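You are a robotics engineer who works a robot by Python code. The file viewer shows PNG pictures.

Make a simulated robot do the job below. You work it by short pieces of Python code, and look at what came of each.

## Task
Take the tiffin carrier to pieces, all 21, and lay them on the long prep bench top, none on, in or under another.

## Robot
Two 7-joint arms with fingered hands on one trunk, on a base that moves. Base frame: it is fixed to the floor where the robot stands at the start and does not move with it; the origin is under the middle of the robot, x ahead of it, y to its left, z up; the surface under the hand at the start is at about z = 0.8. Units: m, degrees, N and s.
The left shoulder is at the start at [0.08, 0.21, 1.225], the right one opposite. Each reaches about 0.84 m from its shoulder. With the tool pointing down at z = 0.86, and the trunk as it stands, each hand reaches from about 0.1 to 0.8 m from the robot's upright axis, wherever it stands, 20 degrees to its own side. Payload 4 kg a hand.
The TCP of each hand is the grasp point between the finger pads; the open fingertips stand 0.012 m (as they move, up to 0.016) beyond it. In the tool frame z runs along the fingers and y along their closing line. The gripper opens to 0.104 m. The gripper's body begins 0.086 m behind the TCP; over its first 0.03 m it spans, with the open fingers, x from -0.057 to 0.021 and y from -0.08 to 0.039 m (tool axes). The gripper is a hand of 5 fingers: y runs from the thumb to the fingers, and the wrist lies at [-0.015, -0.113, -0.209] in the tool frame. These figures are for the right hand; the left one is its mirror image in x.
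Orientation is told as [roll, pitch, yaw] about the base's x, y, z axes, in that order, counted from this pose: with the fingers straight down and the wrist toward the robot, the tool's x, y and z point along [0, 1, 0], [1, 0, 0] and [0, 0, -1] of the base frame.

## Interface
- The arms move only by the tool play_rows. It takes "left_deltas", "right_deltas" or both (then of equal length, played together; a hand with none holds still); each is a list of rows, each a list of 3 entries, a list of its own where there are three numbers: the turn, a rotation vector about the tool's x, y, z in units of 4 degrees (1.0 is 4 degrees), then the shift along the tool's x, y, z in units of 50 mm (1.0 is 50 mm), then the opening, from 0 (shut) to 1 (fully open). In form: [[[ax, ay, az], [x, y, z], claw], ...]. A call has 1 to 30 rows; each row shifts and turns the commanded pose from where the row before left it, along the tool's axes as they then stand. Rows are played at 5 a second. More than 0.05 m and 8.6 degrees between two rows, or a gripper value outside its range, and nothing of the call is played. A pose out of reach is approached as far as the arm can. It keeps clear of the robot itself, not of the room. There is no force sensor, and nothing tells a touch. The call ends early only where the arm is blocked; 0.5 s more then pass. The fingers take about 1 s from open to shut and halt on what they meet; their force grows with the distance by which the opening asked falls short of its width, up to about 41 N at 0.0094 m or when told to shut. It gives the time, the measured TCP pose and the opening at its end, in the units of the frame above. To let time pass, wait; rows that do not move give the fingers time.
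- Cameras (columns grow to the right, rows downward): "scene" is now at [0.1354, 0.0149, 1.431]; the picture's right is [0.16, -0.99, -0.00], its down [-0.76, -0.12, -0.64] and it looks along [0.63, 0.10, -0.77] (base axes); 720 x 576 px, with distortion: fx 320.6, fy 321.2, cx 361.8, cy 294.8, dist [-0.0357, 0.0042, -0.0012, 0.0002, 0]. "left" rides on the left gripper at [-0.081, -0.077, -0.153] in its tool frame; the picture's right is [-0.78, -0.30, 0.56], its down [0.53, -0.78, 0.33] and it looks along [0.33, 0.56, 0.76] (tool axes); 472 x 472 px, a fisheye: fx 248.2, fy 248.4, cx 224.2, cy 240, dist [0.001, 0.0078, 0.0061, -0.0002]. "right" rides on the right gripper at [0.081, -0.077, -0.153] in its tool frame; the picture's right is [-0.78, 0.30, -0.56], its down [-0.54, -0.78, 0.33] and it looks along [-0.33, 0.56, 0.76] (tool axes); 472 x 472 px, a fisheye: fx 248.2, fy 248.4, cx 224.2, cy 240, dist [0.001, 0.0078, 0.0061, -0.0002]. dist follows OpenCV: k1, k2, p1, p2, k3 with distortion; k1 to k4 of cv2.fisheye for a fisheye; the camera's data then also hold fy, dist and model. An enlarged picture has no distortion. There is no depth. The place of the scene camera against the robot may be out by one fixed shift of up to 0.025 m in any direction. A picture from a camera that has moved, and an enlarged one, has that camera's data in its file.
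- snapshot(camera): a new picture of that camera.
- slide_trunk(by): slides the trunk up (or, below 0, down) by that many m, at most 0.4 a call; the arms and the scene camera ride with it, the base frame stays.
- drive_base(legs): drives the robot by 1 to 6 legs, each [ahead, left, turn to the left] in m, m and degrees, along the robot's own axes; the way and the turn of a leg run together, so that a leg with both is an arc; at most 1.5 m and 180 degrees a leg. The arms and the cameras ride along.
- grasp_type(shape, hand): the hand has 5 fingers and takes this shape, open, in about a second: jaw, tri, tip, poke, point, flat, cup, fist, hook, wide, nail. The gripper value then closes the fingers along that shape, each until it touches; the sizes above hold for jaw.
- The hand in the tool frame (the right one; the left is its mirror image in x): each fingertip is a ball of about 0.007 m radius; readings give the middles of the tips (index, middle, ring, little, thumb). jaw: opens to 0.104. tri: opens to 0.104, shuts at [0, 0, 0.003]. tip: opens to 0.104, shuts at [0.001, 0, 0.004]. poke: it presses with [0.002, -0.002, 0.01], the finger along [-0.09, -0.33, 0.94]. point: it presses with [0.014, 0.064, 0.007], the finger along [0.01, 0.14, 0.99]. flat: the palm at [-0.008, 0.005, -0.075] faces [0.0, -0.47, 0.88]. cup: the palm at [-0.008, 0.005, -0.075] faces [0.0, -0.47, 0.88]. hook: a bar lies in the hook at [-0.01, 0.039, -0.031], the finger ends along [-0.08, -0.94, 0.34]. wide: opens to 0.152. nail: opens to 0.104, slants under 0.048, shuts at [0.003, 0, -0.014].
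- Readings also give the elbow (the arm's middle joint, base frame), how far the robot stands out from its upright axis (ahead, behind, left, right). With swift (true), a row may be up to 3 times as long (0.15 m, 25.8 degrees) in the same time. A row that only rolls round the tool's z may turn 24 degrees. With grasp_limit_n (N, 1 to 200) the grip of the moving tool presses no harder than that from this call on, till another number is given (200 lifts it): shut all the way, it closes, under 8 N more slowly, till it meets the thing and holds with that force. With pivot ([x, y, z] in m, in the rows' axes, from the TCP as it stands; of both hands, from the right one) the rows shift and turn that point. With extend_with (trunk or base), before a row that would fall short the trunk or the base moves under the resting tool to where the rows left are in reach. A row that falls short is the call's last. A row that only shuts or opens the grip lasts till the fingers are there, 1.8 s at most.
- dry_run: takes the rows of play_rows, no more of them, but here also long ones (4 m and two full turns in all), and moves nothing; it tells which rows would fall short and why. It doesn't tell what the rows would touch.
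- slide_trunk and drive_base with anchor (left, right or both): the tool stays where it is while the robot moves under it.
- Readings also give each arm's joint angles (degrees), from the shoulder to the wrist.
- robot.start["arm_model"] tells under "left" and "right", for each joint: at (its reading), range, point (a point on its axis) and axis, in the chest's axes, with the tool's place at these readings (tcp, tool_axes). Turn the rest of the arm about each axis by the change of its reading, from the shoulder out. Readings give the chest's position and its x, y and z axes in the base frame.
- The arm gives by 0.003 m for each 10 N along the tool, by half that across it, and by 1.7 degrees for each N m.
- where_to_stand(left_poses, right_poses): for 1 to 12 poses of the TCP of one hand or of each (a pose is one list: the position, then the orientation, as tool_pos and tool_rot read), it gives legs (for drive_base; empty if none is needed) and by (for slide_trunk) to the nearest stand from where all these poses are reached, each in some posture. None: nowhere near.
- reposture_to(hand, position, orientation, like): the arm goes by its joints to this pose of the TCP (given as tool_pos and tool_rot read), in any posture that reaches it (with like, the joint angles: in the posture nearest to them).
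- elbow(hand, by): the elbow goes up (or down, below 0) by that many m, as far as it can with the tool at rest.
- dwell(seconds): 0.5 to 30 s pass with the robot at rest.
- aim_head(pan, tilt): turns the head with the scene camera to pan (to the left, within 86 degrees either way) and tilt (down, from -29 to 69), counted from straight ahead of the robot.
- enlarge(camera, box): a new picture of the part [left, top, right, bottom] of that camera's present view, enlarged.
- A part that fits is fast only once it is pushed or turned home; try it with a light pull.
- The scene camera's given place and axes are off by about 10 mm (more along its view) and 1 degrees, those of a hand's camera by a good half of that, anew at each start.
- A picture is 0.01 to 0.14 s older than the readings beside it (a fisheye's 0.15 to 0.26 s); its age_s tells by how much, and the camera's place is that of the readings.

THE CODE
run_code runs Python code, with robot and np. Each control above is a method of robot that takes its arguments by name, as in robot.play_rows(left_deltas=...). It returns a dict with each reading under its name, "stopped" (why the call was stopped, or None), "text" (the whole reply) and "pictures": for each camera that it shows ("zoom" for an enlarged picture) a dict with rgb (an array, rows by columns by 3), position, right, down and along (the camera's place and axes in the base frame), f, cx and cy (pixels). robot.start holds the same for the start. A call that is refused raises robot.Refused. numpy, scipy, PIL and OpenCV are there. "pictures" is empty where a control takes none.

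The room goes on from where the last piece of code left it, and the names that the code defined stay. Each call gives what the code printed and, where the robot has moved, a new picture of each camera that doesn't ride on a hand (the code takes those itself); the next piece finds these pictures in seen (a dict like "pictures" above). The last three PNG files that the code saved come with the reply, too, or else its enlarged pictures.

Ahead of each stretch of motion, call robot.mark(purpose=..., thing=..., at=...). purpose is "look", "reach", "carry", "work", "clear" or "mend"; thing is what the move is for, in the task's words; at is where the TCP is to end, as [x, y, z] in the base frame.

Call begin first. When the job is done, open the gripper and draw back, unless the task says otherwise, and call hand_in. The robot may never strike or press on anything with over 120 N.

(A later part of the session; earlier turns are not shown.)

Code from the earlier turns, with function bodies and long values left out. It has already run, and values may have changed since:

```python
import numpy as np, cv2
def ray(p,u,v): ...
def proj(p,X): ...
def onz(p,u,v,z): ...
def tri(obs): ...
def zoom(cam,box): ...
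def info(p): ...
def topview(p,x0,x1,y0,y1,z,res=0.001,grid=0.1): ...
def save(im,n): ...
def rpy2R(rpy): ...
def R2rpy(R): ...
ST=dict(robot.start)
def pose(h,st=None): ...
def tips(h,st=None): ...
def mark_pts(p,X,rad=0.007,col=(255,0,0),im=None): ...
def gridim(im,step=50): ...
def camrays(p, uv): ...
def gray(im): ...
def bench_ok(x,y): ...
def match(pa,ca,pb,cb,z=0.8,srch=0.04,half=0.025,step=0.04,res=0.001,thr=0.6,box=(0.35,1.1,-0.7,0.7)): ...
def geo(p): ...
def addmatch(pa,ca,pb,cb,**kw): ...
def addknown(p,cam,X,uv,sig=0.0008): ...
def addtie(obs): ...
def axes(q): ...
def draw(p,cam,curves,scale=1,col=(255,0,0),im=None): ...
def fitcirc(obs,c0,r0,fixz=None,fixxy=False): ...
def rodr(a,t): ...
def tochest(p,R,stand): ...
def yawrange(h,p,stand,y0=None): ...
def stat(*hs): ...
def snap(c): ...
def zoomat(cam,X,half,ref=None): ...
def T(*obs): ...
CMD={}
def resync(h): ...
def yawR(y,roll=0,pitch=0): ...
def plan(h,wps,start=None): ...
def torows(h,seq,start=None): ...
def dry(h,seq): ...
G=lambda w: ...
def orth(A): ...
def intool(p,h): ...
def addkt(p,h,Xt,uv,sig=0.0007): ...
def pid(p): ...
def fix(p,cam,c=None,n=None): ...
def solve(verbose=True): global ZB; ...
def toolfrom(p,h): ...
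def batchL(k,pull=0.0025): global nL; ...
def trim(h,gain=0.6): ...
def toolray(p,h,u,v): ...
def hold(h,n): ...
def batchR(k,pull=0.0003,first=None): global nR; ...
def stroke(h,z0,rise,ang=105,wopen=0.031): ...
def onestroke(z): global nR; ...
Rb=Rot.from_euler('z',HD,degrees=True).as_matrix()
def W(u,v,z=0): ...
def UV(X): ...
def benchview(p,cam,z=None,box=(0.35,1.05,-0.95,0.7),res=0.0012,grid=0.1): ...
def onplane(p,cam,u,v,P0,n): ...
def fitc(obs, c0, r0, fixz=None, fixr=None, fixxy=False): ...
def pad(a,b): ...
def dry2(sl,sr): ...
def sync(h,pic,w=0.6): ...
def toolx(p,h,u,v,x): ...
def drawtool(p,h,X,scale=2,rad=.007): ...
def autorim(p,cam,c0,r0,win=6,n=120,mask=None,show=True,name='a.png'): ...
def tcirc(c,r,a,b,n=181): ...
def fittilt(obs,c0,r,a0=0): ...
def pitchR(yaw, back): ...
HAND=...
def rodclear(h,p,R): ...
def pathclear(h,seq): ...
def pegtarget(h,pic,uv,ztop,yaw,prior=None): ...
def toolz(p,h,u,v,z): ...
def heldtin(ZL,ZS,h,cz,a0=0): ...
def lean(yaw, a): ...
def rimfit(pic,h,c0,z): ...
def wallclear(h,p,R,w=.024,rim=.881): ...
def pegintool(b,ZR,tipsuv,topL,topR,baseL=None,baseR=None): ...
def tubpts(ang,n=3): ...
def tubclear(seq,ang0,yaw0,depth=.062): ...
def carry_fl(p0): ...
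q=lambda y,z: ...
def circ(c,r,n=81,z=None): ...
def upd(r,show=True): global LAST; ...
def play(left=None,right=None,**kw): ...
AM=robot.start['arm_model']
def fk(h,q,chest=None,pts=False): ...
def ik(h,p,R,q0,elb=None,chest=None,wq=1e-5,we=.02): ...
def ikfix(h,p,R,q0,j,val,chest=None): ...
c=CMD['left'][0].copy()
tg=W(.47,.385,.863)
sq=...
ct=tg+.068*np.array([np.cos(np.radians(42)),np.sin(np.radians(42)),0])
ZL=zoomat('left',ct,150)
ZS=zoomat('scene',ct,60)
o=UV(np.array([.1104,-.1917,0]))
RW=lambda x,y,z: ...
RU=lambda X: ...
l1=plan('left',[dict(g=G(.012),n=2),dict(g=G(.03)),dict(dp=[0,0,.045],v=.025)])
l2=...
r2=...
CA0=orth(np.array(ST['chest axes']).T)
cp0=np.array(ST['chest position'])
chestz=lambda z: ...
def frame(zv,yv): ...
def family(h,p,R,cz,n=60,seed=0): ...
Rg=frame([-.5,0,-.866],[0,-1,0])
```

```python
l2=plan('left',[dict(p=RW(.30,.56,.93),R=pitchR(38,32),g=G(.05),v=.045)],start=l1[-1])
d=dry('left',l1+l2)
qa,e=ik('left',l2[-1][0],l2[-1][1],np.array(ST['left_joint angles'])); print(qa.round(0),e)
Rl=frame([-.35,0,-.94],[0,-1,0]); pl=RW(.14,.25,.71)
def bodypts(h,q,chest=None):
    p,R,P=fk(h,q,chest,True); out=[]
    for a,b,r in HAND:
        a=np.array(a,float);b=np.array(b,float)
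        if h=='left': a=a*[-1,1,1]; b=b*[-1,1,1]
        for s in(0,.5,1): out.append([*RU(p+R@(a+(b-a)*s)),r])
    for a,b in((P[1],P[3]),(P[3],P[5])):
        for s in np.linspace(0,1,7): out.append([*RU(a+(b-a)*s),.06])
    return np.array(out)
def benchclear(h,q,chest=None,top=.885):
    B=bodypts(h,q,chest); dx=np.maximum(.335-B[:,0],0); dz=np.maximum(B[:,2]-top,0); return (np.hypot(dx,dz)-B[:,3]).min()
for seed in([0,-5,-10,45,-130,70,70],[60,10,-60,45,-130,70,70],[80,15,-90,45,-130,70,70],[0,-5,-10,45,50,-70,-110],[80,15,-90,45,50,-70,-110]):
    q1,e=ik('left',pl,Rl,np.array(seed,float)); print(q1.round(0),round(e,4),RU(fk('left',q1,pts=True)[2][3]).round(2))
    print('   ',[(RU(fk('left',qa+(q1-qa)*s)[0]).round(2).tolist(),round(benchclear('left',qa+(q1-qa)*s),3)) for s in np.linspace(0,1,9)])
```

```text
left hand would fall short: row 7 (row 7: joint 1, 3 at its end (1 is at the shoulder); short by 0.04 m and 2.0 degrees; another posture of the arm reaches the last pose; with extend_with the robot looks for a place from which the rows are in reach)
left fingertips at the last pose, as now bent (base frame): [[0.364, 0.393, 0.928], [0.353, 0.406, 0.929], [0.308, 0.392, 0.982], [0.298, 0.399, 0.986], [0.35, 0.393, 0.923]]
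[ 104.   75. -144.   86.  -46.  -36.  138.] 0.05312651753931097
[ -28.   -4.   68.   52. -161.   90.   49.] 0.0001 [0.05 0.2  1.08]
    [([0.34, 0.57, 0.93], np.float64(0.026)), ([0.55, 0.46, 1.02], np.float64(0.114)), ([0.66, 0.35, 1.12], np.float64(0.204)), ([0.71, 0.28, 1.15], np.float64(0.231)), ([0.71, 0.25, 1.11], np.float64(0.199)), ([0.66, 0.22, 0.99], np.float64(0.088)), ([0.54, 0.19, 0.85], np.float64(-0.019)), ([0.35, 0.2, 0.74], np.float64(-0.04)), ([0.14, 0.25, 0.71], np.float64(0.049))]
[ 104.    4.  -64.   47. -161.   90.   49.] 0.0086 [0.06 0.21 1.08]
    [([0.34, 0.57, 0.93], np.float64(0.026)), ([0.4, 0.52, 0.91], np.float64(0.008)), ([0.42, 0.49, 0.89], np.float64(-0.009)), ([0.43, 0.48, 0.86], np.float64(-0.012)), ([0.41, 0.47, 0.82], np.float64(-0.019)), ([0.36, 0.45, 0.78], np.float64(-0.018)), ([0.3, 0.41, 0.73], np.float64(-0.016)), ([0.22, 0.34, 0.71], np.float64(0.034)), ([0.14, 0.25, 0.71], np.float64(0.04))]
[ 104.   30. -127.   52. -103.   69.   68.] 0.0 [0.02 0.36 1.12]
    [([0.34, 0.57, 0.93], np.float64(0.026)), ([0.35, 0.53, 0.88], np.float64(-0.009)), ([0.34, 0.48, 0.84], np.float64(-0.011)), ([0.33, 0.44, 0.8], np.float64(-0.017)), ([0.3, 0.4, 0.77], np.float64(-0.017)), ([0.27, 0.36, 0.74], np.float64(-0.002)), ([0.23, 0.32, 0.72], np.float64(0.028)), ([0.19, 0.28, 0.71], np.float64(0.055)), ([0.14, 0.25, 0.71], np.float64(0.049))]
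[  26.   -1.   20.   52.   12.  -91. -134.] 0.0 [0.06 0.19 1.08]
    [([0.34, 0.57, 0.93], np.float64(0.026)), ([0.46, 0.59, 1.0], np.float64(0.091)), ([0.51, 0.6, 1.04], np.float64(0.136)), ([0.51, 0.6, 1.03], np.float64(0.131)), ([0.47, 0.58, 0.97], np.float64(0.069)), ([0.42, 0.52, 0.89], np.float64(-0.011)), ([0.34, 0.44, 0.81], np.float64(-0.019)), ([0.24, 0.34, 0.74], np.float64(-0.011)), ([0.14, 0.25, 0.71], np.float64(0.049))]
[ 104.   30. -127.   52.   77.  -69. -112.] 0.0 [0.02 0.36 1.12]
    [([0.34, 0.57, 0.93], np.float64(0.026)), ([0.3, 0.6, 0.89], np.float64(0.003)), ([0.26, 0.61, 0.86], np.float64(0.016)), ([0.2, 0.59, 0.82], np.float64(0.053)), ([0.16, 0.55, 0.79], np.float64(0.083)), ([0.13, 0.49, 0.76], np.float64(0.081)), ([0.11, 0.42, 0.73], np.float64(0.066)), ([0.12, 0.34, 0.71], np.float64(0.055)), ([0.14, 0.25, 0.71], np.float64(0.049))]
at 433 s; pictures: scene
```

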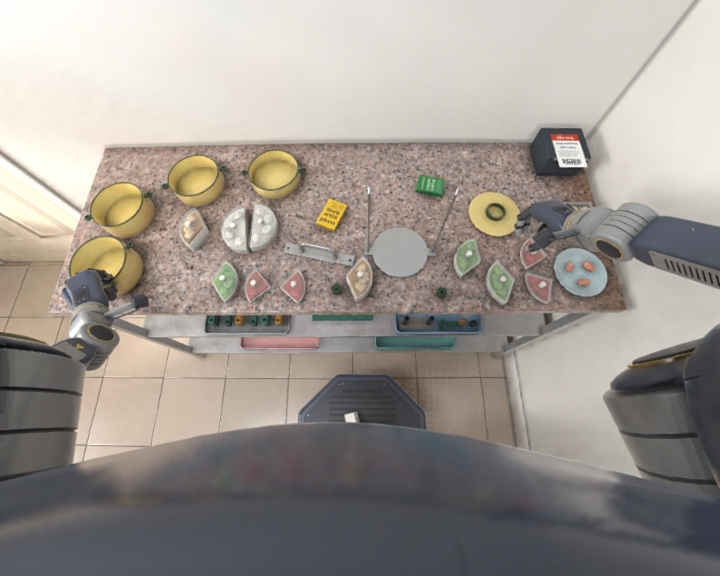

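```python
l2=plan('left',[dict(p=RW(.355,.57,.965),R=pitchR(42,26),g=G(.05),v=.04)],start=l1[-1])
d=dry('left',l1+l2)
qa,e=ik('left',l2[-1][0],l2[-1][1],np.array(ST['left_joint angles'])); print(qa.round(0),e)
rg=np.array(AM['left']['range']); rng=np.random.default_rng(1); res=[]
for i in range(260):
    pl=RW(rng.uniform(.08,.18),rng.uniform(.24,.36),rng.uniform(.70,.76)); a=rng.uniform(.1,.5); b=rng.uniform(-.3,.1)
    Rl=frame([-a,b,-1],[rng.uniform(-.3,.3),-1,0])
    seed=np.array([rng.uniform(20,90),rng.uniform(5,40),rng.uniform(-130,-40),50,*([60,-70,-110] if i%2 else [-120,70,70])])
    q1,e=ik('left',pl,Rl,seed); m=np.minimum(q1-rg[:,0],rg[:,1]-q1).min()
    if e<1e-3 and m>12:
        c=min(benchclear('left',qa+(q1-qa)*s) for s in np.linspace(0,1,13)); res.append((round(c,3),round(m),q1.round(0),RU(pl).round(2),round(a,2),round(b,2),pl,Rl))
res.sort(key=lambda t:-t[0])
for t in res[:10]: print(t[:6])
print([t[:6] for t in res if t[2][5]>0][:3])
```

```text
every row is in reach
left fingertips at the last pose, as now bent (base frame): [[0.417, 0.409, 0.963], [0.406, 0.422, 0.963], [0.367, 0.408, 1.021], [0.356, 0.415, 1.026], [0.403, 0.407, 0.959]]
[ 103.   79. -143.   90.  -45.  -37.  142.] 3.7153991659665665e-06
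(np.float64(0.059), 15, array([  91.,    7.,  -28.,   47.,    0.,  -92., -157.]), array([0.08, 0.35, 0.71]), 0.29, 0.07)
(np.float64(0.045), 16, array([  91.,   30.,  -87.,   19.,   75.,  -85., -134.]), array([0.1 , 0.33, 0.71]), 0.43, -0.27)
(np.float64(0.044), 15, array([  84.,    6.,  -29.,   43.,    7., -100., -147.]), array([0.09, 0.29, 0.73]), 0.46, -0.13)
(np.float64(0.044), 15, array([  92.,   24.,  -81.,   22.,   57.,  -90., -154.]), array([0.08, 0.3 , 0.7 ]), 0.33, -0.27)
(np.float64(0.042), 20, array([  84.,   28.,  -70.,   22.,   60.,  -89., -144.]), array([0.14, 0.34, 0.72]), 0.3, -0.21)
(np.float64(0.037), 16, array([  91.,   -6.,  -20.,   67.,    6.,  -96., -152.]), array([0.13, 0.3 , 0.75]), 0.16, 0.03)
(np.float64(0.035), 16, array([  91.,   19.,  -62.,   35.,   48.,  -94., -148.]), array([0.17, 0.29, 0.73]), 0.16, -0.26)
(np.float64(0.034), 15, array([  92.,   12.,  -50.,   37.,   32.,  -93., -157.]), array([0.15, 0.27, 0.71]), 0.12, -0.23)
(np.float64(0.034), 19, array([  87.,   -3.,  -24.,   55.,    0.,  -96., -144.]), array([0.09, 0.28, 0.72]), 0.41, -0.03)
(np.float64(0.033), 18, array([  89.,    8.,  -43.,   37.,   25.,  -95., -154.]), array([0.13, 0.24, 0.71]), 0.21, -0.28)
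[(np.float64(-0.018), 14, array([  84.,   33., -104.,   16.,  -91.,   83.,   35.]), array([0.1 , 0.35, 0.71]), 0.4, -0.17), (np.float64(-0.018), 12, array([  95.,   34., -101.,   44., -108.,   82.,   60.]), array([0.17, 0.35, 0.74]), 0.37, -0.01), (np.float64(-0.018), 15, array([  92.,   36., -100.,   37., -100.,   91.,   37.]), array([0.16, 0.35, 0.76]), 0.25, -0.2)]
at 433 s; pictures: scene
```

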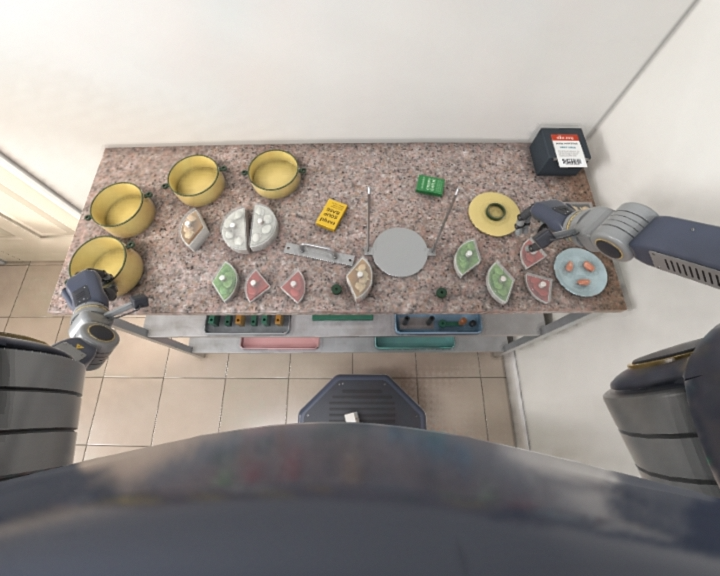

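```python
_,_,q1,_,_,_,pl,Rl=res[0]
robot.mark(purpose='clear',thing='bottom tin of the tiffin carrier',at=l2[-1][0].round(4).tolist())
ok=play(left=l1+l2,right=r2)
qa=np.array(ST['left_joint angles']); c=min(benchclear('left',qa+(q1-qa)*s) for s in np.linspace(0,1,21)); print(qa,c)
if ok and c>.04:
    robot.mark(purpose='mend',thing='dropped tub of the tiffin carrier',at=pl.round(4).tolist())
    r=upd(robot.reposture_to(hand='left',position=pl.round(4).tolist(),orientation=np.round(R2rpy(Rl),2).tolist(),like=q1.tolist())); print(r['text']); resync('left')
Lf=snap('left'); Rt=snap('right')
save(cv2.resize(Lf['rgb'],None,fx=2,fy=2),'a.png'); save(cv2.resize(Rt['rgb'],None,fx=2,fy=2),'b.png')
```

```text
left t 436.9 [0.4079, 0.4115, 0.9646] [0.1, -25.8, 41.8] w 0.048 err mm [ 1.9  0.2 -0.4] deg [-0.1  0.2 -0.2]
right t 436.9 [0.3033, -0.5008, 0.7677] [-0.3, -0.2, 96.0] w 0.0298 err mm [ 0.4  3.  -2.3] deg [ 0.2 -0.3 -0. ]
[ 105.5   77.4 -140.4   90.   -44.9  -34.9  138. ] 0.05878439381487494
time_s: 443.6
left_tool_pos: [0.1583, 0.1691, 0.7127]
left_tool_rot: [-17.0, 1.6, -92.9]
left_grip_width: 0.0482
left_shape: tri
left_fingertips: [[-0.0095, 0.0315, 0.0038], [0.0089, 0.0324, 0.0035], [0.0248, -0.0065, -0.0558], [0.0366, -0.008, -0.0621], [-0.0004, -0.0334, 0.0035]]
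left_joint angles: [93.4, 7.1, -30.9, 47.2, 1.0, -92.0, -157.1]
left_elbow: [0.1549, 0.036, 1.0751]
right_tool_pos: [0.305, -0.5016, 0.7688]
right_tool_rot: [-0.2, -0.1, 95.6]
right_grip_width: 0.0298
right_shape: tri
right_fingertips: [[0.0088, 0.0214, 0.0027], [-0.0089, 0.0208, 0.0036], [-0.0254, -0.0076, -0.0551], [-0.0372, -0.0081, -0.0615], [-0.0006, -0.0226, 0.002]]
right_joint angles: [104.4, 56.8, -146.8, 71.1, -66.2, 46.3, 48.1]
right_elbow: [0.1606, -0.6576, 1.2225]
trunk travel left (down, up): [-0.75, 0.09]
robot x, y, heading: [0.1104, -0.1917, 5.9]
stands out: [0.27, 0.27, 0.518, 0.527]
chest position: [0.112, -0.2001, 1.3744]
chest axes: [[0.9948, 0.1017, -0.0007], [-0.1017, 0.9948, 0.0004], [0.0007, -0.0004, 1.0]]
head pan, tilt: [0.0, 68.8]
at 444 s; pictures: scene, a.png, b.png
```

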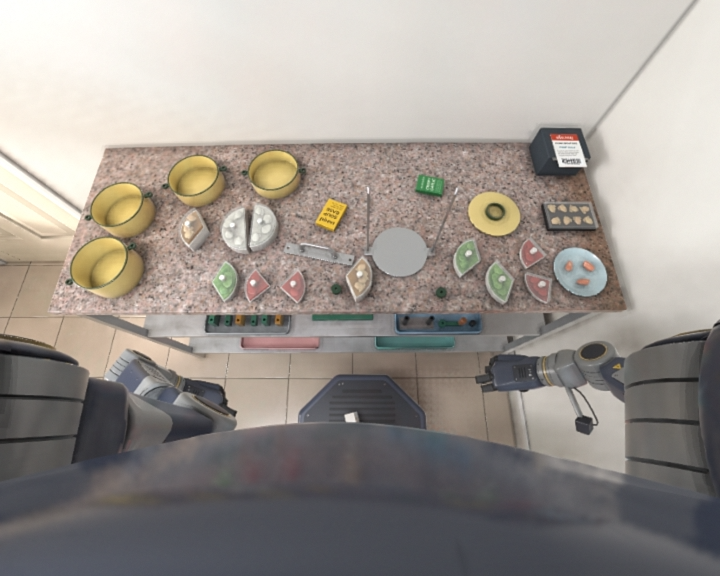

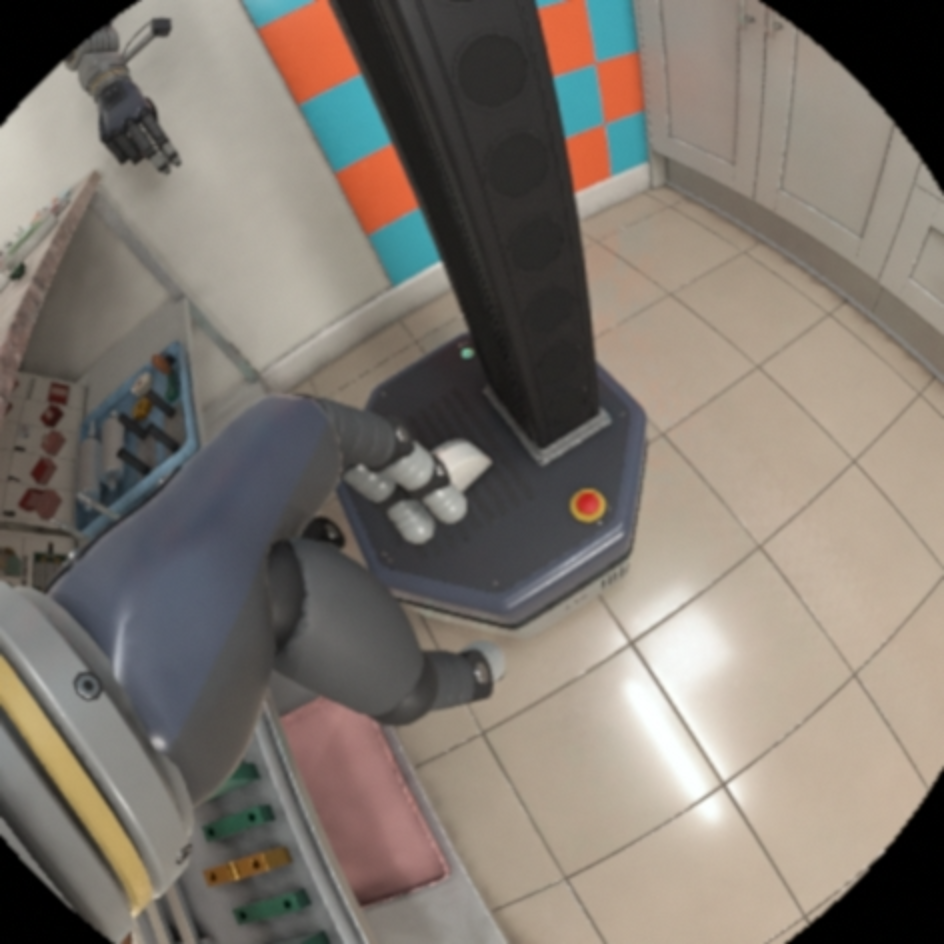

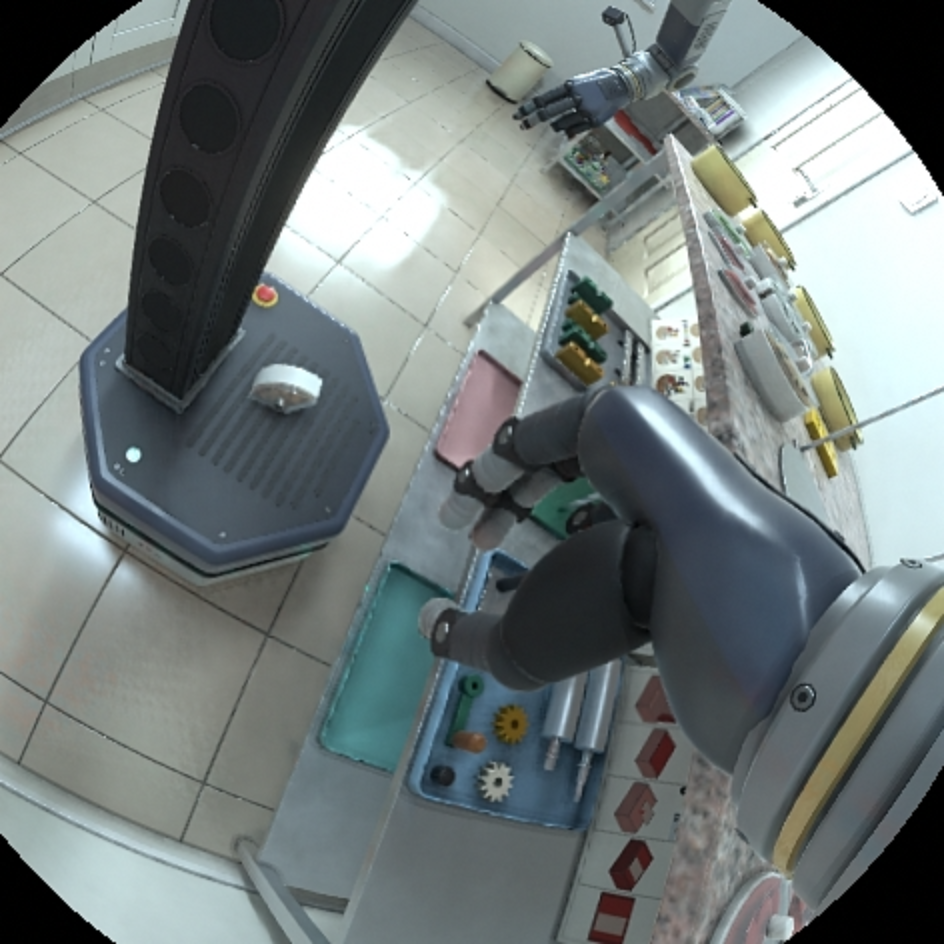

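```python
ZLt=zoom('left',[208,208,256,256]); ZRt=zoom('right',[119,170,167,218]); ZSt=zoom('scene',[331,400,371,432])
save(cv2.resize(ZLt['rgb'],None,fx=2,fy=2,interpolation=cv2.INTER_CUBIC),'a.png'); save(cv2.resize(ZRt['rgb'],None,fx=2,fy=2,interpolation=cv2.INTER_CUBIC),'b.png'); save(ZSt['rgb'],'c.png')
print('estop',RU(T((Lf,'left',294,252),(Rt,'right',132.5,147))[0]),T((Lf,'left',294,252),(Rt,'right',132.5,147))[1])
print('led',RU(T((Lf,'left',233.5,176.5),(Rt,'right',66.5,227.5))[0]),T((Lf,'left',233.5,176.5),(Rt,'right',66.5,227.5))[1])
```

```text
estop [-0.0775  0.1724  0.2556] [0.0008, 0.0008]
led [-0.0774 -0.1914  0.2522] [0.0006, 0.0006]
at 444 s; pictures: a.png, b.png, c.png
```

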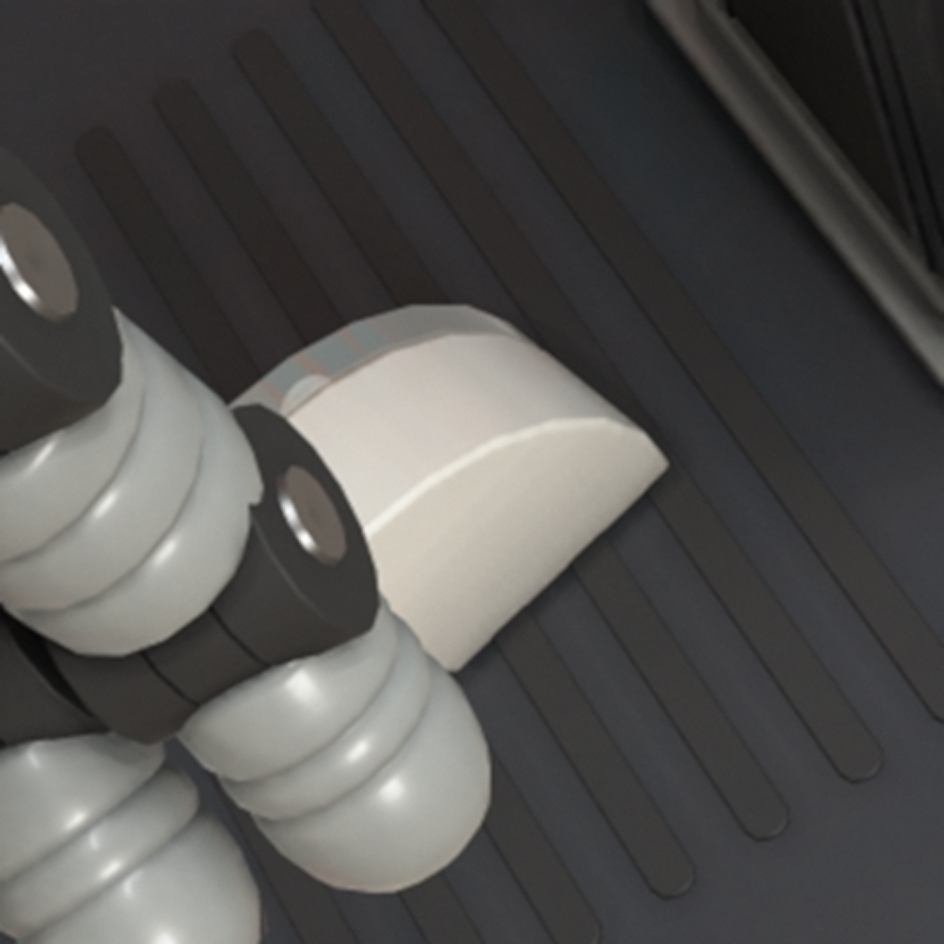

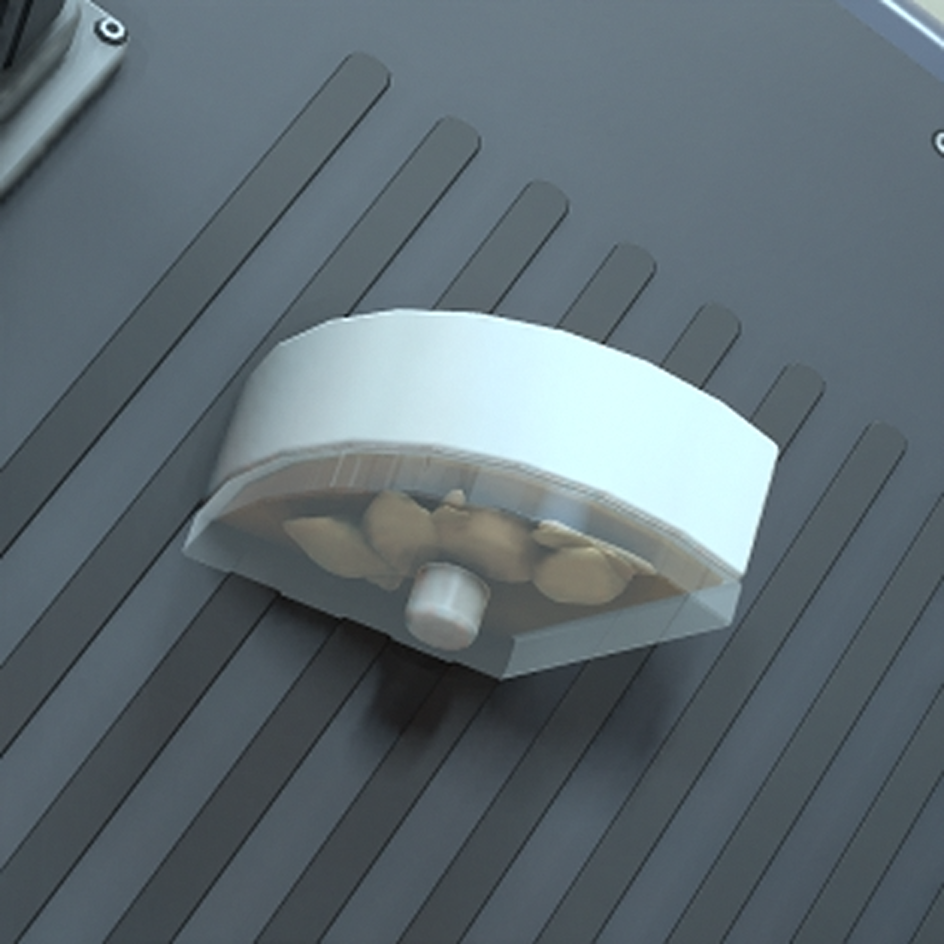

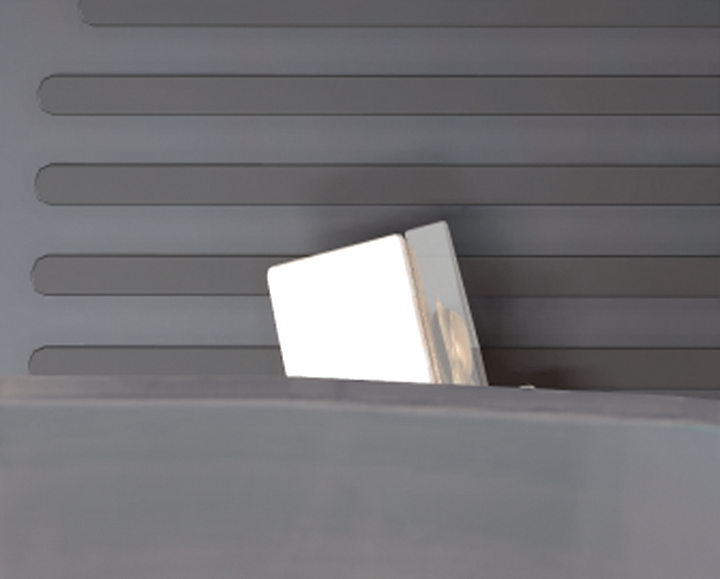

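```python
def tr(*obs):
    X,e=T(*obs); return RU(X).round(4),e
print('front corner bottom',tr((ZRt,'right',389,224.5),(ZSt,'scene',268,268)))
print('front corner cover',tr((ZRt,'right',366.5,312.5),(ZSt,'scene',445,222)))
# rib ends seen in both hand cameras
for a,b in(((436,386),(189,28.5)),((388,415),(233,60)),((340,444),(276,92))):
    print('rib',tr((ZLt,'left',*a),(ZRt,'right',*b)))
for z in(.245,.25,.255):
    print(z,'rear bottom',RU(onz(fix(ZLt,'left'),334,232,z)).round(4),'apex bottom',RU(onz(fix(ZLt,'left'),228.5,335,z)).round(4),'| rear cover',RU(onz(fix(ZRt,'right'),91.5,276,z)).round(4),'apex cover',RU(onz(fix(ZRt,'right'),251,339.5,z)).round(4),'peg',RU(onz(fix(ZRt,'right'),221.5,309,z+.0306)).round(4))
print('column', [RU(onz(fix(Rt,'right'),*uv,.255)).round(3) for uv in[(91,207),(122,167),(58,182)]])
```

```text
front corner bottom (array([0.0919, 0.0523, 0.3046]), [0.0008, 0.0008])
front corner cover (array([0.1029, 0.0086, 0.3062]), [0.0012, 0.0012])
rib (array([-0.0083,  0.1159,  0.2519]), [0.0109, 0.0109])
rib (array([0.0135, 0.1159, 0.2522]), [0.0113, 0.0113])
rib (array([0.0355, 0.1156, 0.252 ]), [0.0116, 0.0116])
0.245 rear bottom [0.     0.0264 0.245 ] apex bottom [0.0617 0.0422 0.245 ] | rear cover [ 0.0101 -0.0106  0.245 ] apex cover [0.0738 0.0054 0.245 ] peg [ 0.0581 -0.0087  0.2756]
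0.25 rear bottom [0.0005 0.0295 0.25  ] apex bottom [0.0617 0.0451 0.25  ] | rear cover [ 0.0105 -0.0135  0.25  ] apex cover [0.0738 0.0024 0.25  ] peg [ 0.0582 -0.0118  0.2806]
0.255 rear bottom [0.001  0.0326 0.255 ] apex bottom [0.0618 0.0481 0.255 ] | rear cover [ 0.011  -0.0164  0.255 ] apex cover [ 0.0738 -0.0006  0.255 ] peg [ 0.0584 -0.0149  0.2856]
column [array([-0.055, -0.1  ,  0.255]), array([-0.058,  0.078,  0.255]), array([-0.185, -0.095,  0.255])]
at 444 s; pictures: none, as the robot has not moved
```

```python
robot.mark(purpose='mend',thing='dropped tub of the tiffin carrier',at=(CMD['left'][0]-[0,0,.34]).round(4).tolist())
r=upd(robot.slide_trunk(by=-.34)); print(r['text']); resync('left'); resync('right')
th=np.radians(14.3); a_=np.array([np.cos(th),np.sin(th),0]); n_=np.array([np.sin(th),-np.cos(th),0]); zz=np.array([0,0,1.])
Rg=frame(-np.sin(np.radians(20))*a_-np.cos(np.radians(20))*zz,n_)
gp=RW(*(np.array([.0005,.0295,.25])+a_*.072+n_*.0222+zz*.048)); pg=gp-.003*Rg[:,2]; hv=pg-.05*Rg[:,2]; print(RU(pg),RU(hv))
sq=plan('left',[dict(p=RW(.105,.12,.385),R=Rg,g=G(.075),v=.04),dict(p=hv+[0,0,.012],v=.03),dict(p=hv,v=.02),dict(n=1)])
d=dry('left',sq+plan('left',[dict(p=pg,v=.02)],start=sq[-1]))
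Lf=snap('left'); Rt=snap('right')
save(cv2.resize(Lf['rgb'],None,fx=2,fy=2),'a.png'); save(cv2.resize(Rt['rgb'],None,fx=2,fy=2),'b.png')
```

```text
time_s: 448.3
left_tool_pos: [0.1583, 0.1696, 0.3733]
left_tool_rot: [-17.0, 1.6, -92.9]
left_grip_width: 0.0482
left_shape: tri
left_fingertips: [[-0.0095, 0.0315, 0.0038], [0.0089, 0.0324, 0.0035], [0.0248, -0.0065, -0.0558], [0.0366, -0.008, -0.0621], [-0.0004, -0.0334, 0.0035]]
left_joint angles: [90.1, 6.9, -26.6, 47.2, 0.0, -92.1, -157.5]
left_elbow: [0.1573, 0.0317, 0.7371]
right_tool_pos: [0.3049, -0.5006, 0.4311]
right_tool_rot: [-0.2, -0.1, 95.6]
right_grip_width: 0.0298
right_shape: tri
right_fingertips: [[0.0088, 0.0214, 0.0027], [-0.0089, 0.0208, 0.0036], [-0.0254, -0.0076, -0.0551], [-0.0372, -0.0081, -0.0615], [-0.0006, -0.0226, 0.002]]
right_joint angles: [104.3, 57.0, -146.9, 71.4, -66.2, 46.3, 48.2]
right_elbow: [0.1599, -0.6573, 0.8887]
trunk travel left (down, up): [-0.41, 0.43]
robot x, y, heading: [0.1104, -0.1917, 5.9]
stands out: [0.27, 0.27, 0.518, 0.527]
chest position: [0.11, -0.2009, 1.0352]
chest axes: [[0.9948, 0.1017, -0.0007], [-0.1017, 0.9948, 0.0004], [0.0007, -0.0003, 1.0]]
head pan, tilt: [0.0, 68.8]
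[0.0767 0.026  0.3008] [0.0933 0.0302 0.3478]
every row is in reach
left fingertips at the last pose, as now bent (base frame): [[0.186, -0.192, 0.301], [0.202, -0.187, 0.295], [0.222, -0.138, 0.346], [0.233, -0.132, 0.348], [0.172, -0.128, 0.299]]
at 448 s; pictures: scene, a.png, b.png
```

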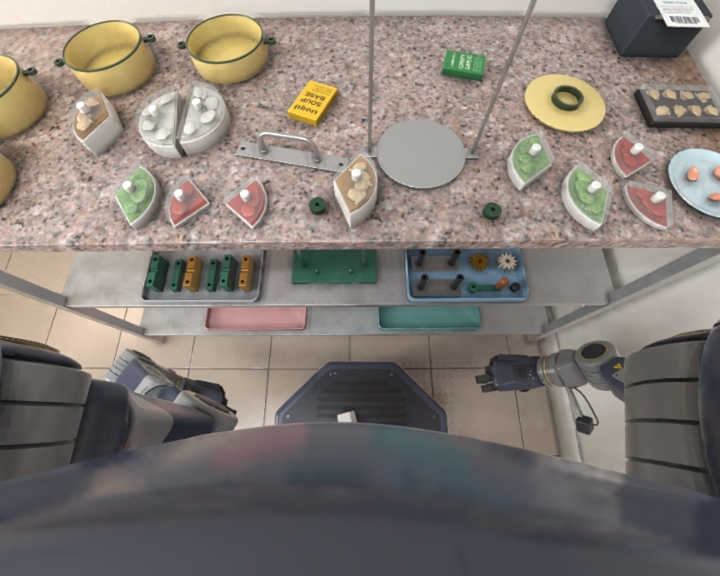

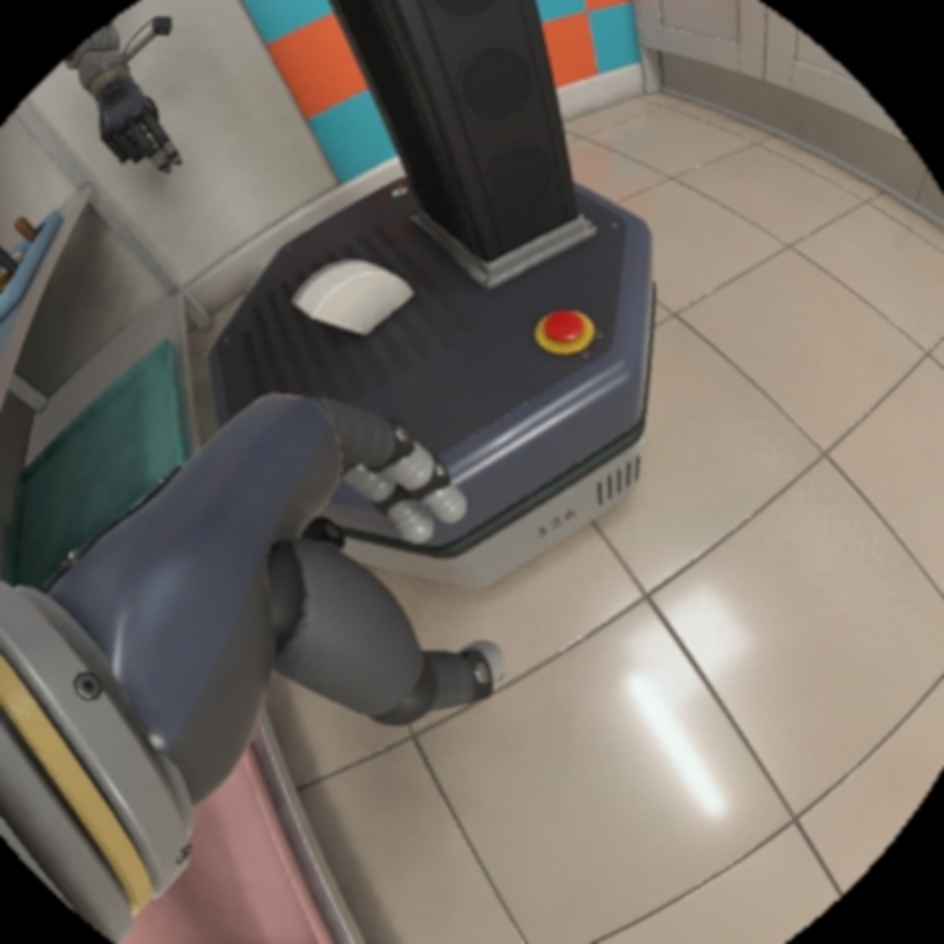

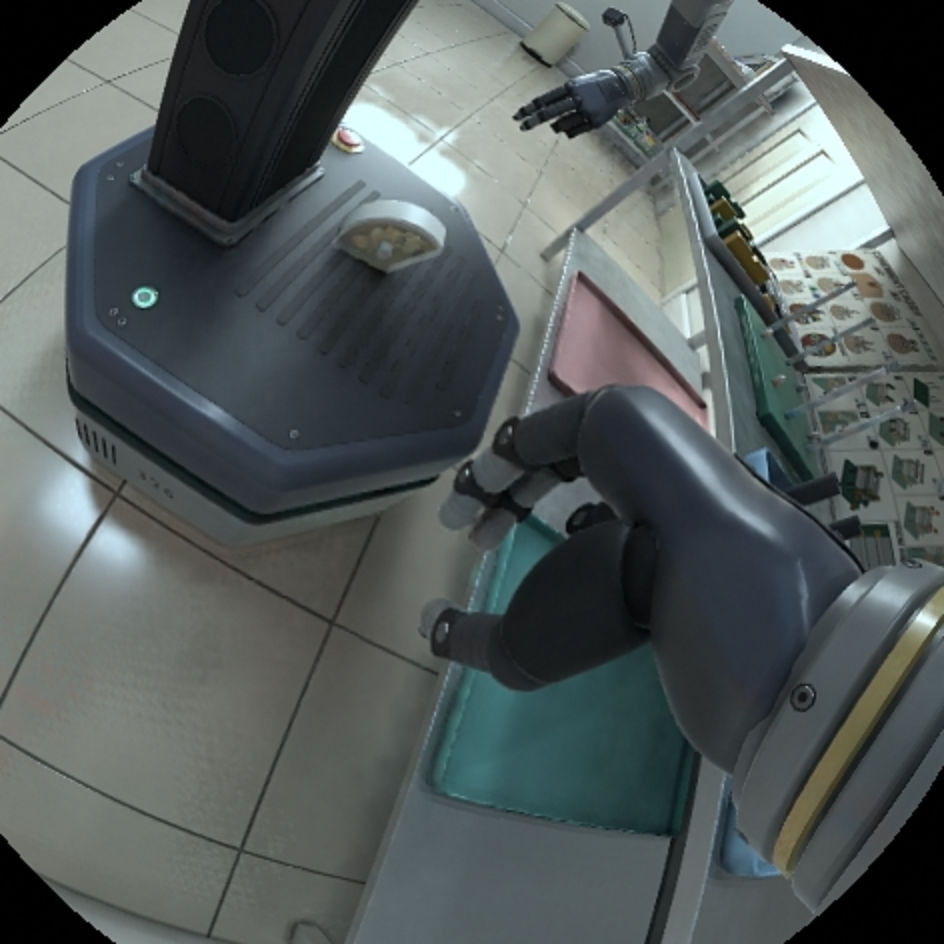

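```python
ZLa=zoomat('left',gp-.025*(Rb@a_),36)
robot.mark(purpose='mend',thing='dropped tub of the tiffin carrier',at=hv.round(4).tolist())
ok=play(left=sq); print(ST['left_fingertips'],ST['left_joint angles'],RU(np.array(ST['left_elbow'])))
ZL=zoomat('left',gp-.02*(Rb@a_),80); ZR=zoomat('right',gp+[0,0,.01]-.02*(Rb@a_),48)
save(cv2.resize(ZLa['rgb'],None,fx=2,fy=2),'a.png'); save(cv2.resize(ZL['rgb'],None,fx=2,fy=2),'b.png'); save(cv2.resize(ZR['rgb'],None,fx=2,fy=2),'c.png')
```

```text
left t 450.9 [0.2011, -0.1522, 0.3493] [-19.7, -0.2, -70.1] w 0.075 err mm [ 0.9 -0.   1.5] deg [-0.1 -0.4 -0.2]
[[-0.009, 0.0435, 0.0039], [0.0079, 0.0456, 0.004], [0.0248, -0.0065, -0.0558], [0.0366, -0.008, -0.0621], [-0.0007, -0.0455, 0.0032]] [84.6, -32.7, -16.8, 59.8, -0.4, -69.0, -136.2] [0.0554 0.0255 0.7919]
at 451 s; pictures: scene, a.png, b.png, c.png
```

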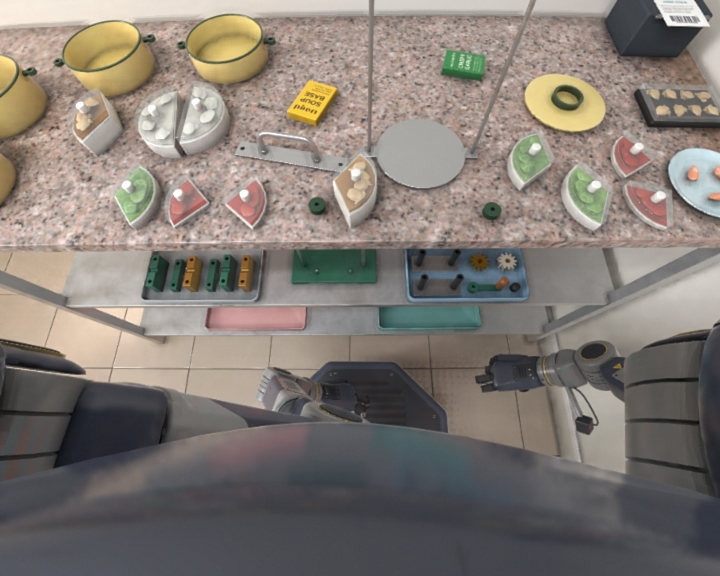

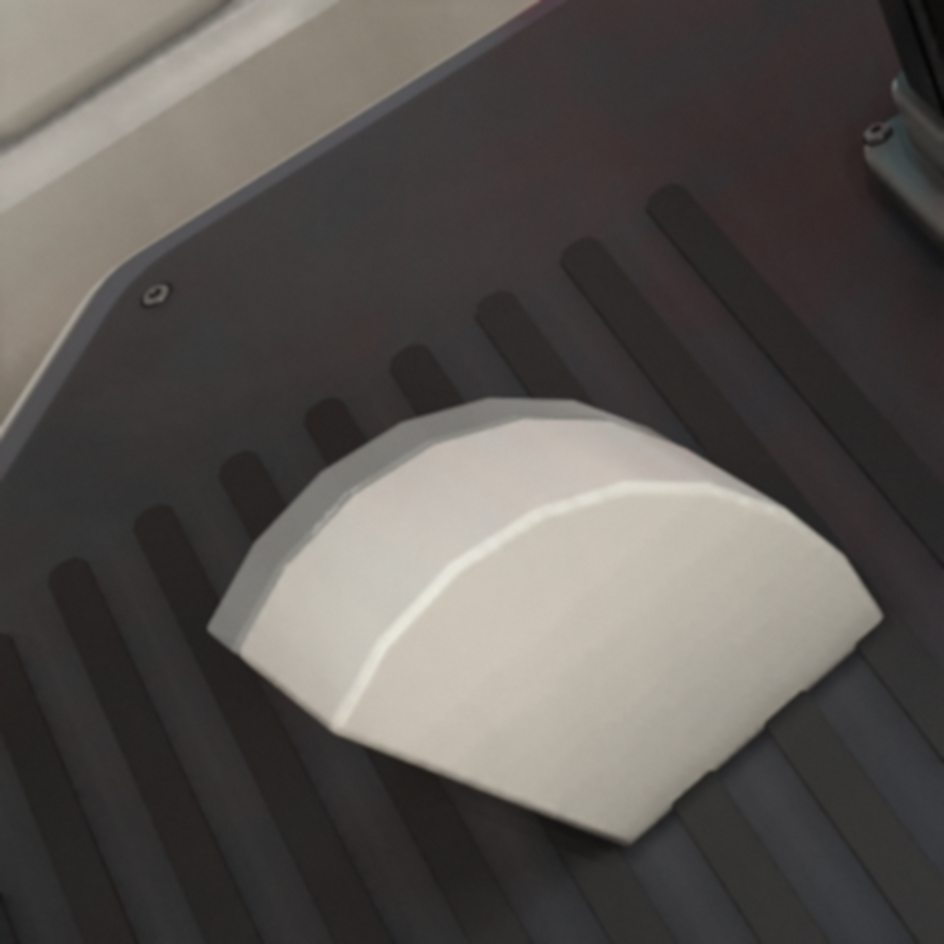

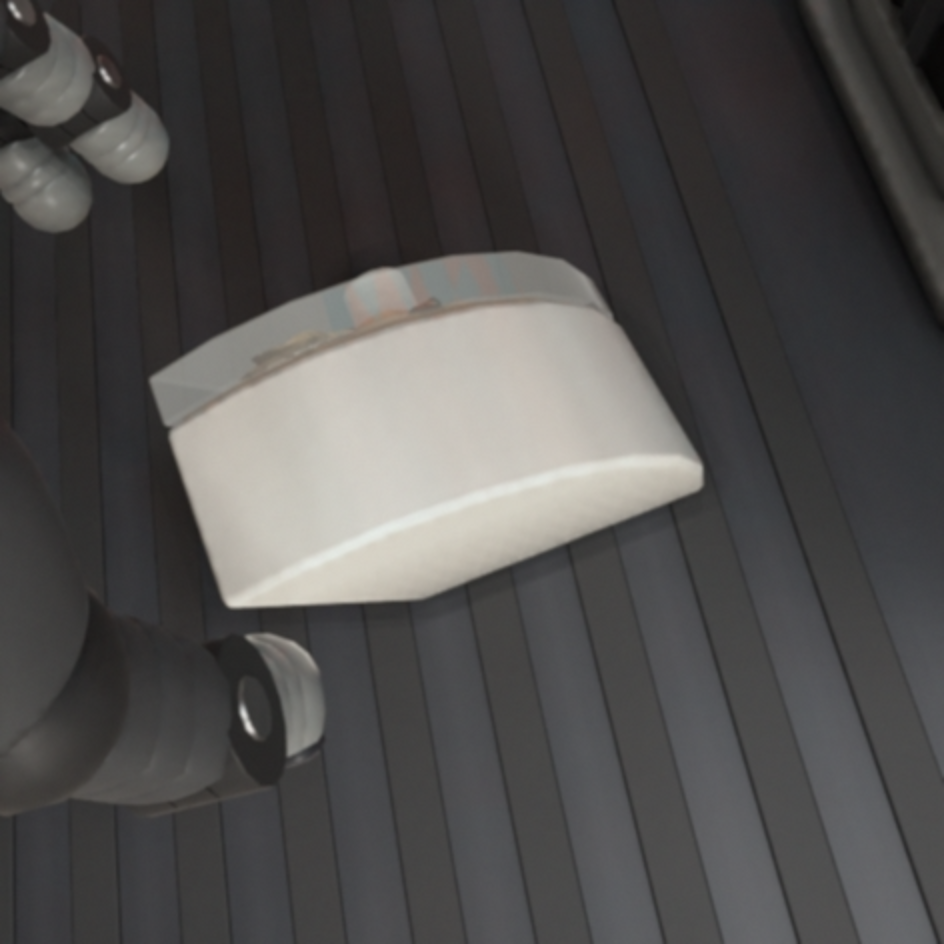

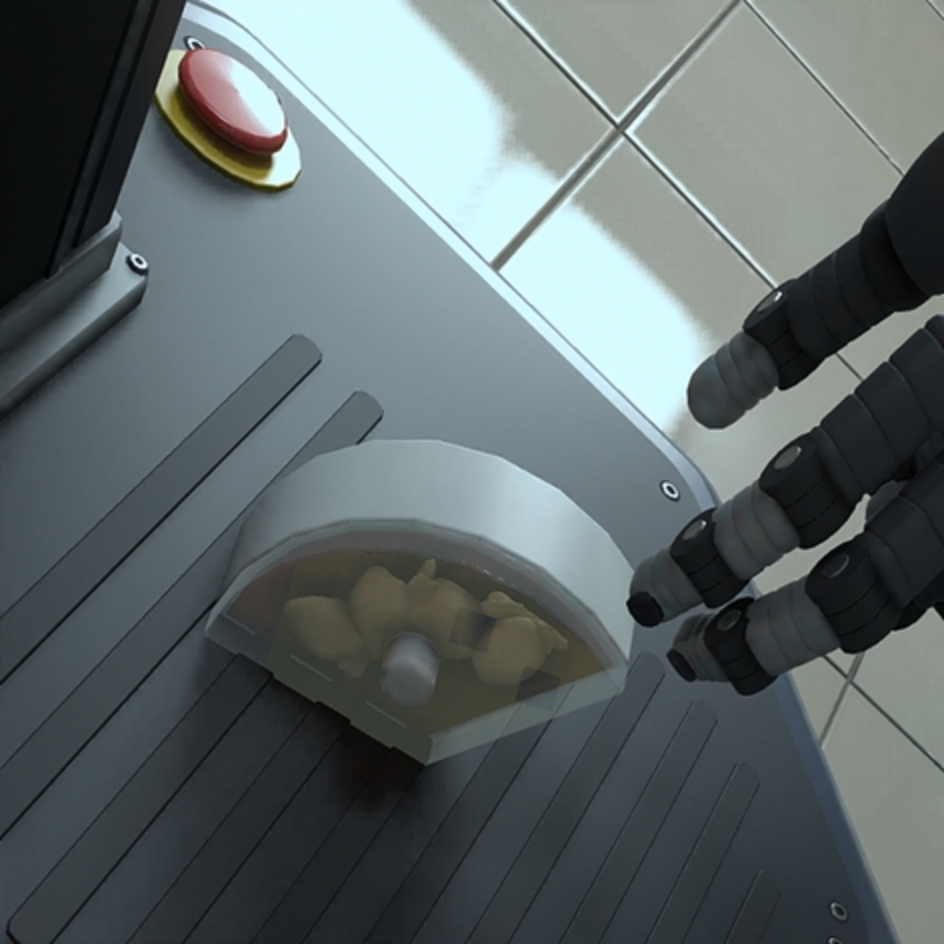

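```python
pp,RR=toolfrom(ZL,'left'); print(RU(pp))
Cb,e1=T((ZLa,'left',167.5,367),(ZL,'left',114,303.5)); Ab,e2=T((ZLa,'left',314.5,422.5),(ZL,'left',214,299)); Kb,e3=T((ZLa,'left',441.5,308.5),(ZL,'left',351.5,243.5))
Cc,e4=T((ZLa,'left',103.5,314.5),(ZL,'left',74.5,190),(ZR,'right',312,345))
for n,X,e in(('corner bot',Cb,e1),('apex bot',Ab,e2),('rear bot',Kb,e3),('corner cover',Cc,e4)): print(n,RU(X).round(4),(RR.T@(X-pp)).round(4),e)
print(np.linalg.norm(Cb-Ab),np.linalg.norm(Kb-Ab),np.linalg.norm(Cb-Cc))
nn=np.cross(Kb-Ab,Cb-Ab); nn/=np.linalg.norm(nn); print('normal in tool',RR.T@nn)
```

```text
[0.0932 0.0292 0.3492]
corner bot [0.0936 0.0529 0.3029] [ 0.0214 -0.023   0.0415] [0.0001, 0.0001]
apex bot [0.0616 0.0457 0.2487] [ 0.0088 -0.024   0.1035] [0.0008, 0.0008]
rear bot [0.0009 0.0307 0.25  ] [-0.0505 -0.0243  0.1234] [0.0003, 0.0003]
corner cover [0.1036 0.0114 0.3058] [0.0201 0.0196 0.039 ] [0.001, 0.0011, 0.0012]
0.06334037791486972 0.062474846540693005 0.042773564815299175
normal in tool [-0.0004 -0.9999 -0.0162]
at 451 s; pictures: none, as the robot has not moved
```

```python
cp0=np.array(ST['chest position']); CA0=orth(np.array(ST['chest axes']).T); cz=cp0[2]
adv=np.array([.002,-.0012,.054]); pg=pp+RR@adv
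A2=np.array([.009,.1035])-adv[[0,2]]; a0=np.arctan2(-.98,.197); t=a0-np.linspace(0,2*np.pi/3,9)
out=np.vstack([A2,A2+.0635*np.c_[np.cos(t),np.sin(t)]])
TUB=np.array([[x,y,z] for x,z in out for y in(-.0225,.0225)]); print(out.round(3).tolist())
Rpl=pitchR(5.8+33,90)
print('pre'); F=family('left',RW(.19,.43,.86),Rpl,cz); [print(t) for t in F[:12]]
print('place'); [print(t) for t in family('left',W(.41,.265,.825),Rpl,cz)[:6]]
q0=np.array(ST['left_joint angles'])
for seed in F[:40:2]:
    q1=seed[1]; P=[]
    for s in np.linspace(0,1,15):
        q=q0+(q1-q0)*s; p,R_=fk('left',q); tb=np.array([RU(p+R_@x) for x in TUB]); P.append([benchclear('left',q),.335-tb[:,0].max(),tb[:,2].min(),*RU(p)])
    P=np.array(P); print(q1,P[:,:3].min(0).round(3),P[7,3:].round(2))
```

```text
[[0.007, 0.049], [0.02, -0.013], [0.003, -0.014], [-0.013, -0.011], [-0.028, -0.003], [-0.041, 0.008], [-0.05, 0.021], [-0.055, 0.037], [-0.056, 0.054], [-0.053, 0.07]]
pre
(31, array([ 76., -32.,  23., 107., -36.,  78.,  65.]), array([0.04, 0.03, 0.79]))
(31, array([ 61., -35.,  28., 107., -27.,  73.,  57.]), array([-0.  ,  0.03,  0.8 ]))
(30, array([ 60., -36.,  28., 107., -27.,  73.,  56.]), array([-0.01,  0.03,  0.8 ]))
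(30, array([ 60., -36.,  29., 107., -26.,  73.,  56.]), array([-0.01,  0.03,  0.8 ]))
(28, array([ 79., -31.,  21., 107., -38.,  79.,  66.]), array([0.05, 0.03, 0.79]))
(26, array([ 48., -40.,  32., 107., -18.,  70.,  48.]), array([-0.05,  0.04,  0.82]))
(26, array([ 47., -40.,  32., 107., -17.,  70.,  47.]), array([-0.06,  0.04,  0.82]))
(25, array([ 45., -41.,  32., 107., -15.,  69.,  45.]), array([-0.07,  0.05,  0.82]))
(24, array([ 83., -30.,  19., 107., -39.,  80.,  68.]), array([0.06, 0.04, 0.79]))
(20, array([  87.,  -29.,   17.,  107.,  139.,  -82., -110.]), array([0.08, 0.04, 0.78]))
(19, array([ 32., -47.,  34., 107.,  -3.,  67.,  34.]), array([-0.11,  0.07,  0.84]))
(16, array([  68.,  -33.,   26.,  107.,  148.,  -75., -119.]), array([0.02, 0.03, 0.79]))
place
(45, array([ 48., -21.,  14.,  97., -22.,  58.,  34.]), array([-0.01,  0.1 ,  0.76]))
(45, array([ 56., -21.,   9.,  97., -26.,  59.,  37.]), array([0.01, 0.1 , 0.76]))
(45, array([ 49., -21.,  13.,  97., -23.,  58.,  34.]), array([-0.  ,  0.1 ,  0.76]))
(45, array([ 48., -21.,  14.,  97., -22.,  58.,  34.]), array([-0.  ,  0.1 ,  0.76]))
(44, array([ 39., -22.,  19.,  97., -17.,  56.,  30.]), array([-0.02,  0.11,  0.76]))
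(44, array([ 43., -22.,  17.,  97., -20.,  57.,  32.]), array([-0.01,  0.11,  0.76]))
[ 76. -32.  23. 107. -36.  78.  65.] [0.129 0.061 0.264] [0.08 0.45 0.46]
[ 60. -36.  28. 107. -27.  73.  56.] [0.125 0.055 0.265] [0.08 0.43 0.45]
[ 79. -31.  21. 107. -38.  79.  66.] [0.127 0.056 0.264] [0.08 0.45 0.46]
[ 47. -40.  32. 107. -17.  70.  47.] [0.127 0.057 0.265] [0.07 0.41 0.44]
[ 83. -30.  19. 107. -39.  80.  68.] [0.129 0.058 0.263] [0.08 0.46 0.47]
[ 32. -47.  34. 107.  -3.  67.  34.] [0.129 0.058 0.266] [0.07 0.37 0.42]
[  68.  -33.   26.  107.  148.  -76. -119.] [ 0.03  -0.013  0.301] [0.27 0.24 0.49]
[ 19. -54.  33. 107.  11.  68.  21.] [0.128 0.058 0.266] [0.07 0.34 0.42]
[ 14. -56.  32. 107.  16.  69.  16.] [0.125 0.055 0.266] [0.08 0.33 0.42]
[102. -28.   9. 107. -47.  87.  75.] [0.126 0.055 0.262] [0.09 0.48 0.48]
[  5. -62.  30. 107.  26.  73.   7.] [0.129 0.06  0.266] [0.07 0.31 0.41]
[  12.  -58.   32.  107. -161.  -70. -166.] [0.129 0.061 0.301] [-0.11  0.39  0.55]
[   9.  -59.   31.  107. -158.  -71. -169.] [0.128 0.058 0.301] [-0.11  0.38  0.55]
[ 104.  -28.    8.  107.  132.  -88. -104.] [ 0.006 -0.036  0.301] [0.29 0.25 0.5 ]
[  2. -63.  29. 107.  29.  74.   4.] [0.128 0.058 0.266] [0.08 0.31 0.41]
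[  2. -63.  29. 107.  29.  74.   4.] [0.128 0.058 0.266] [0.08 0.31 0.41]
at 451 s; pictures: none, as the robot has not moved
```

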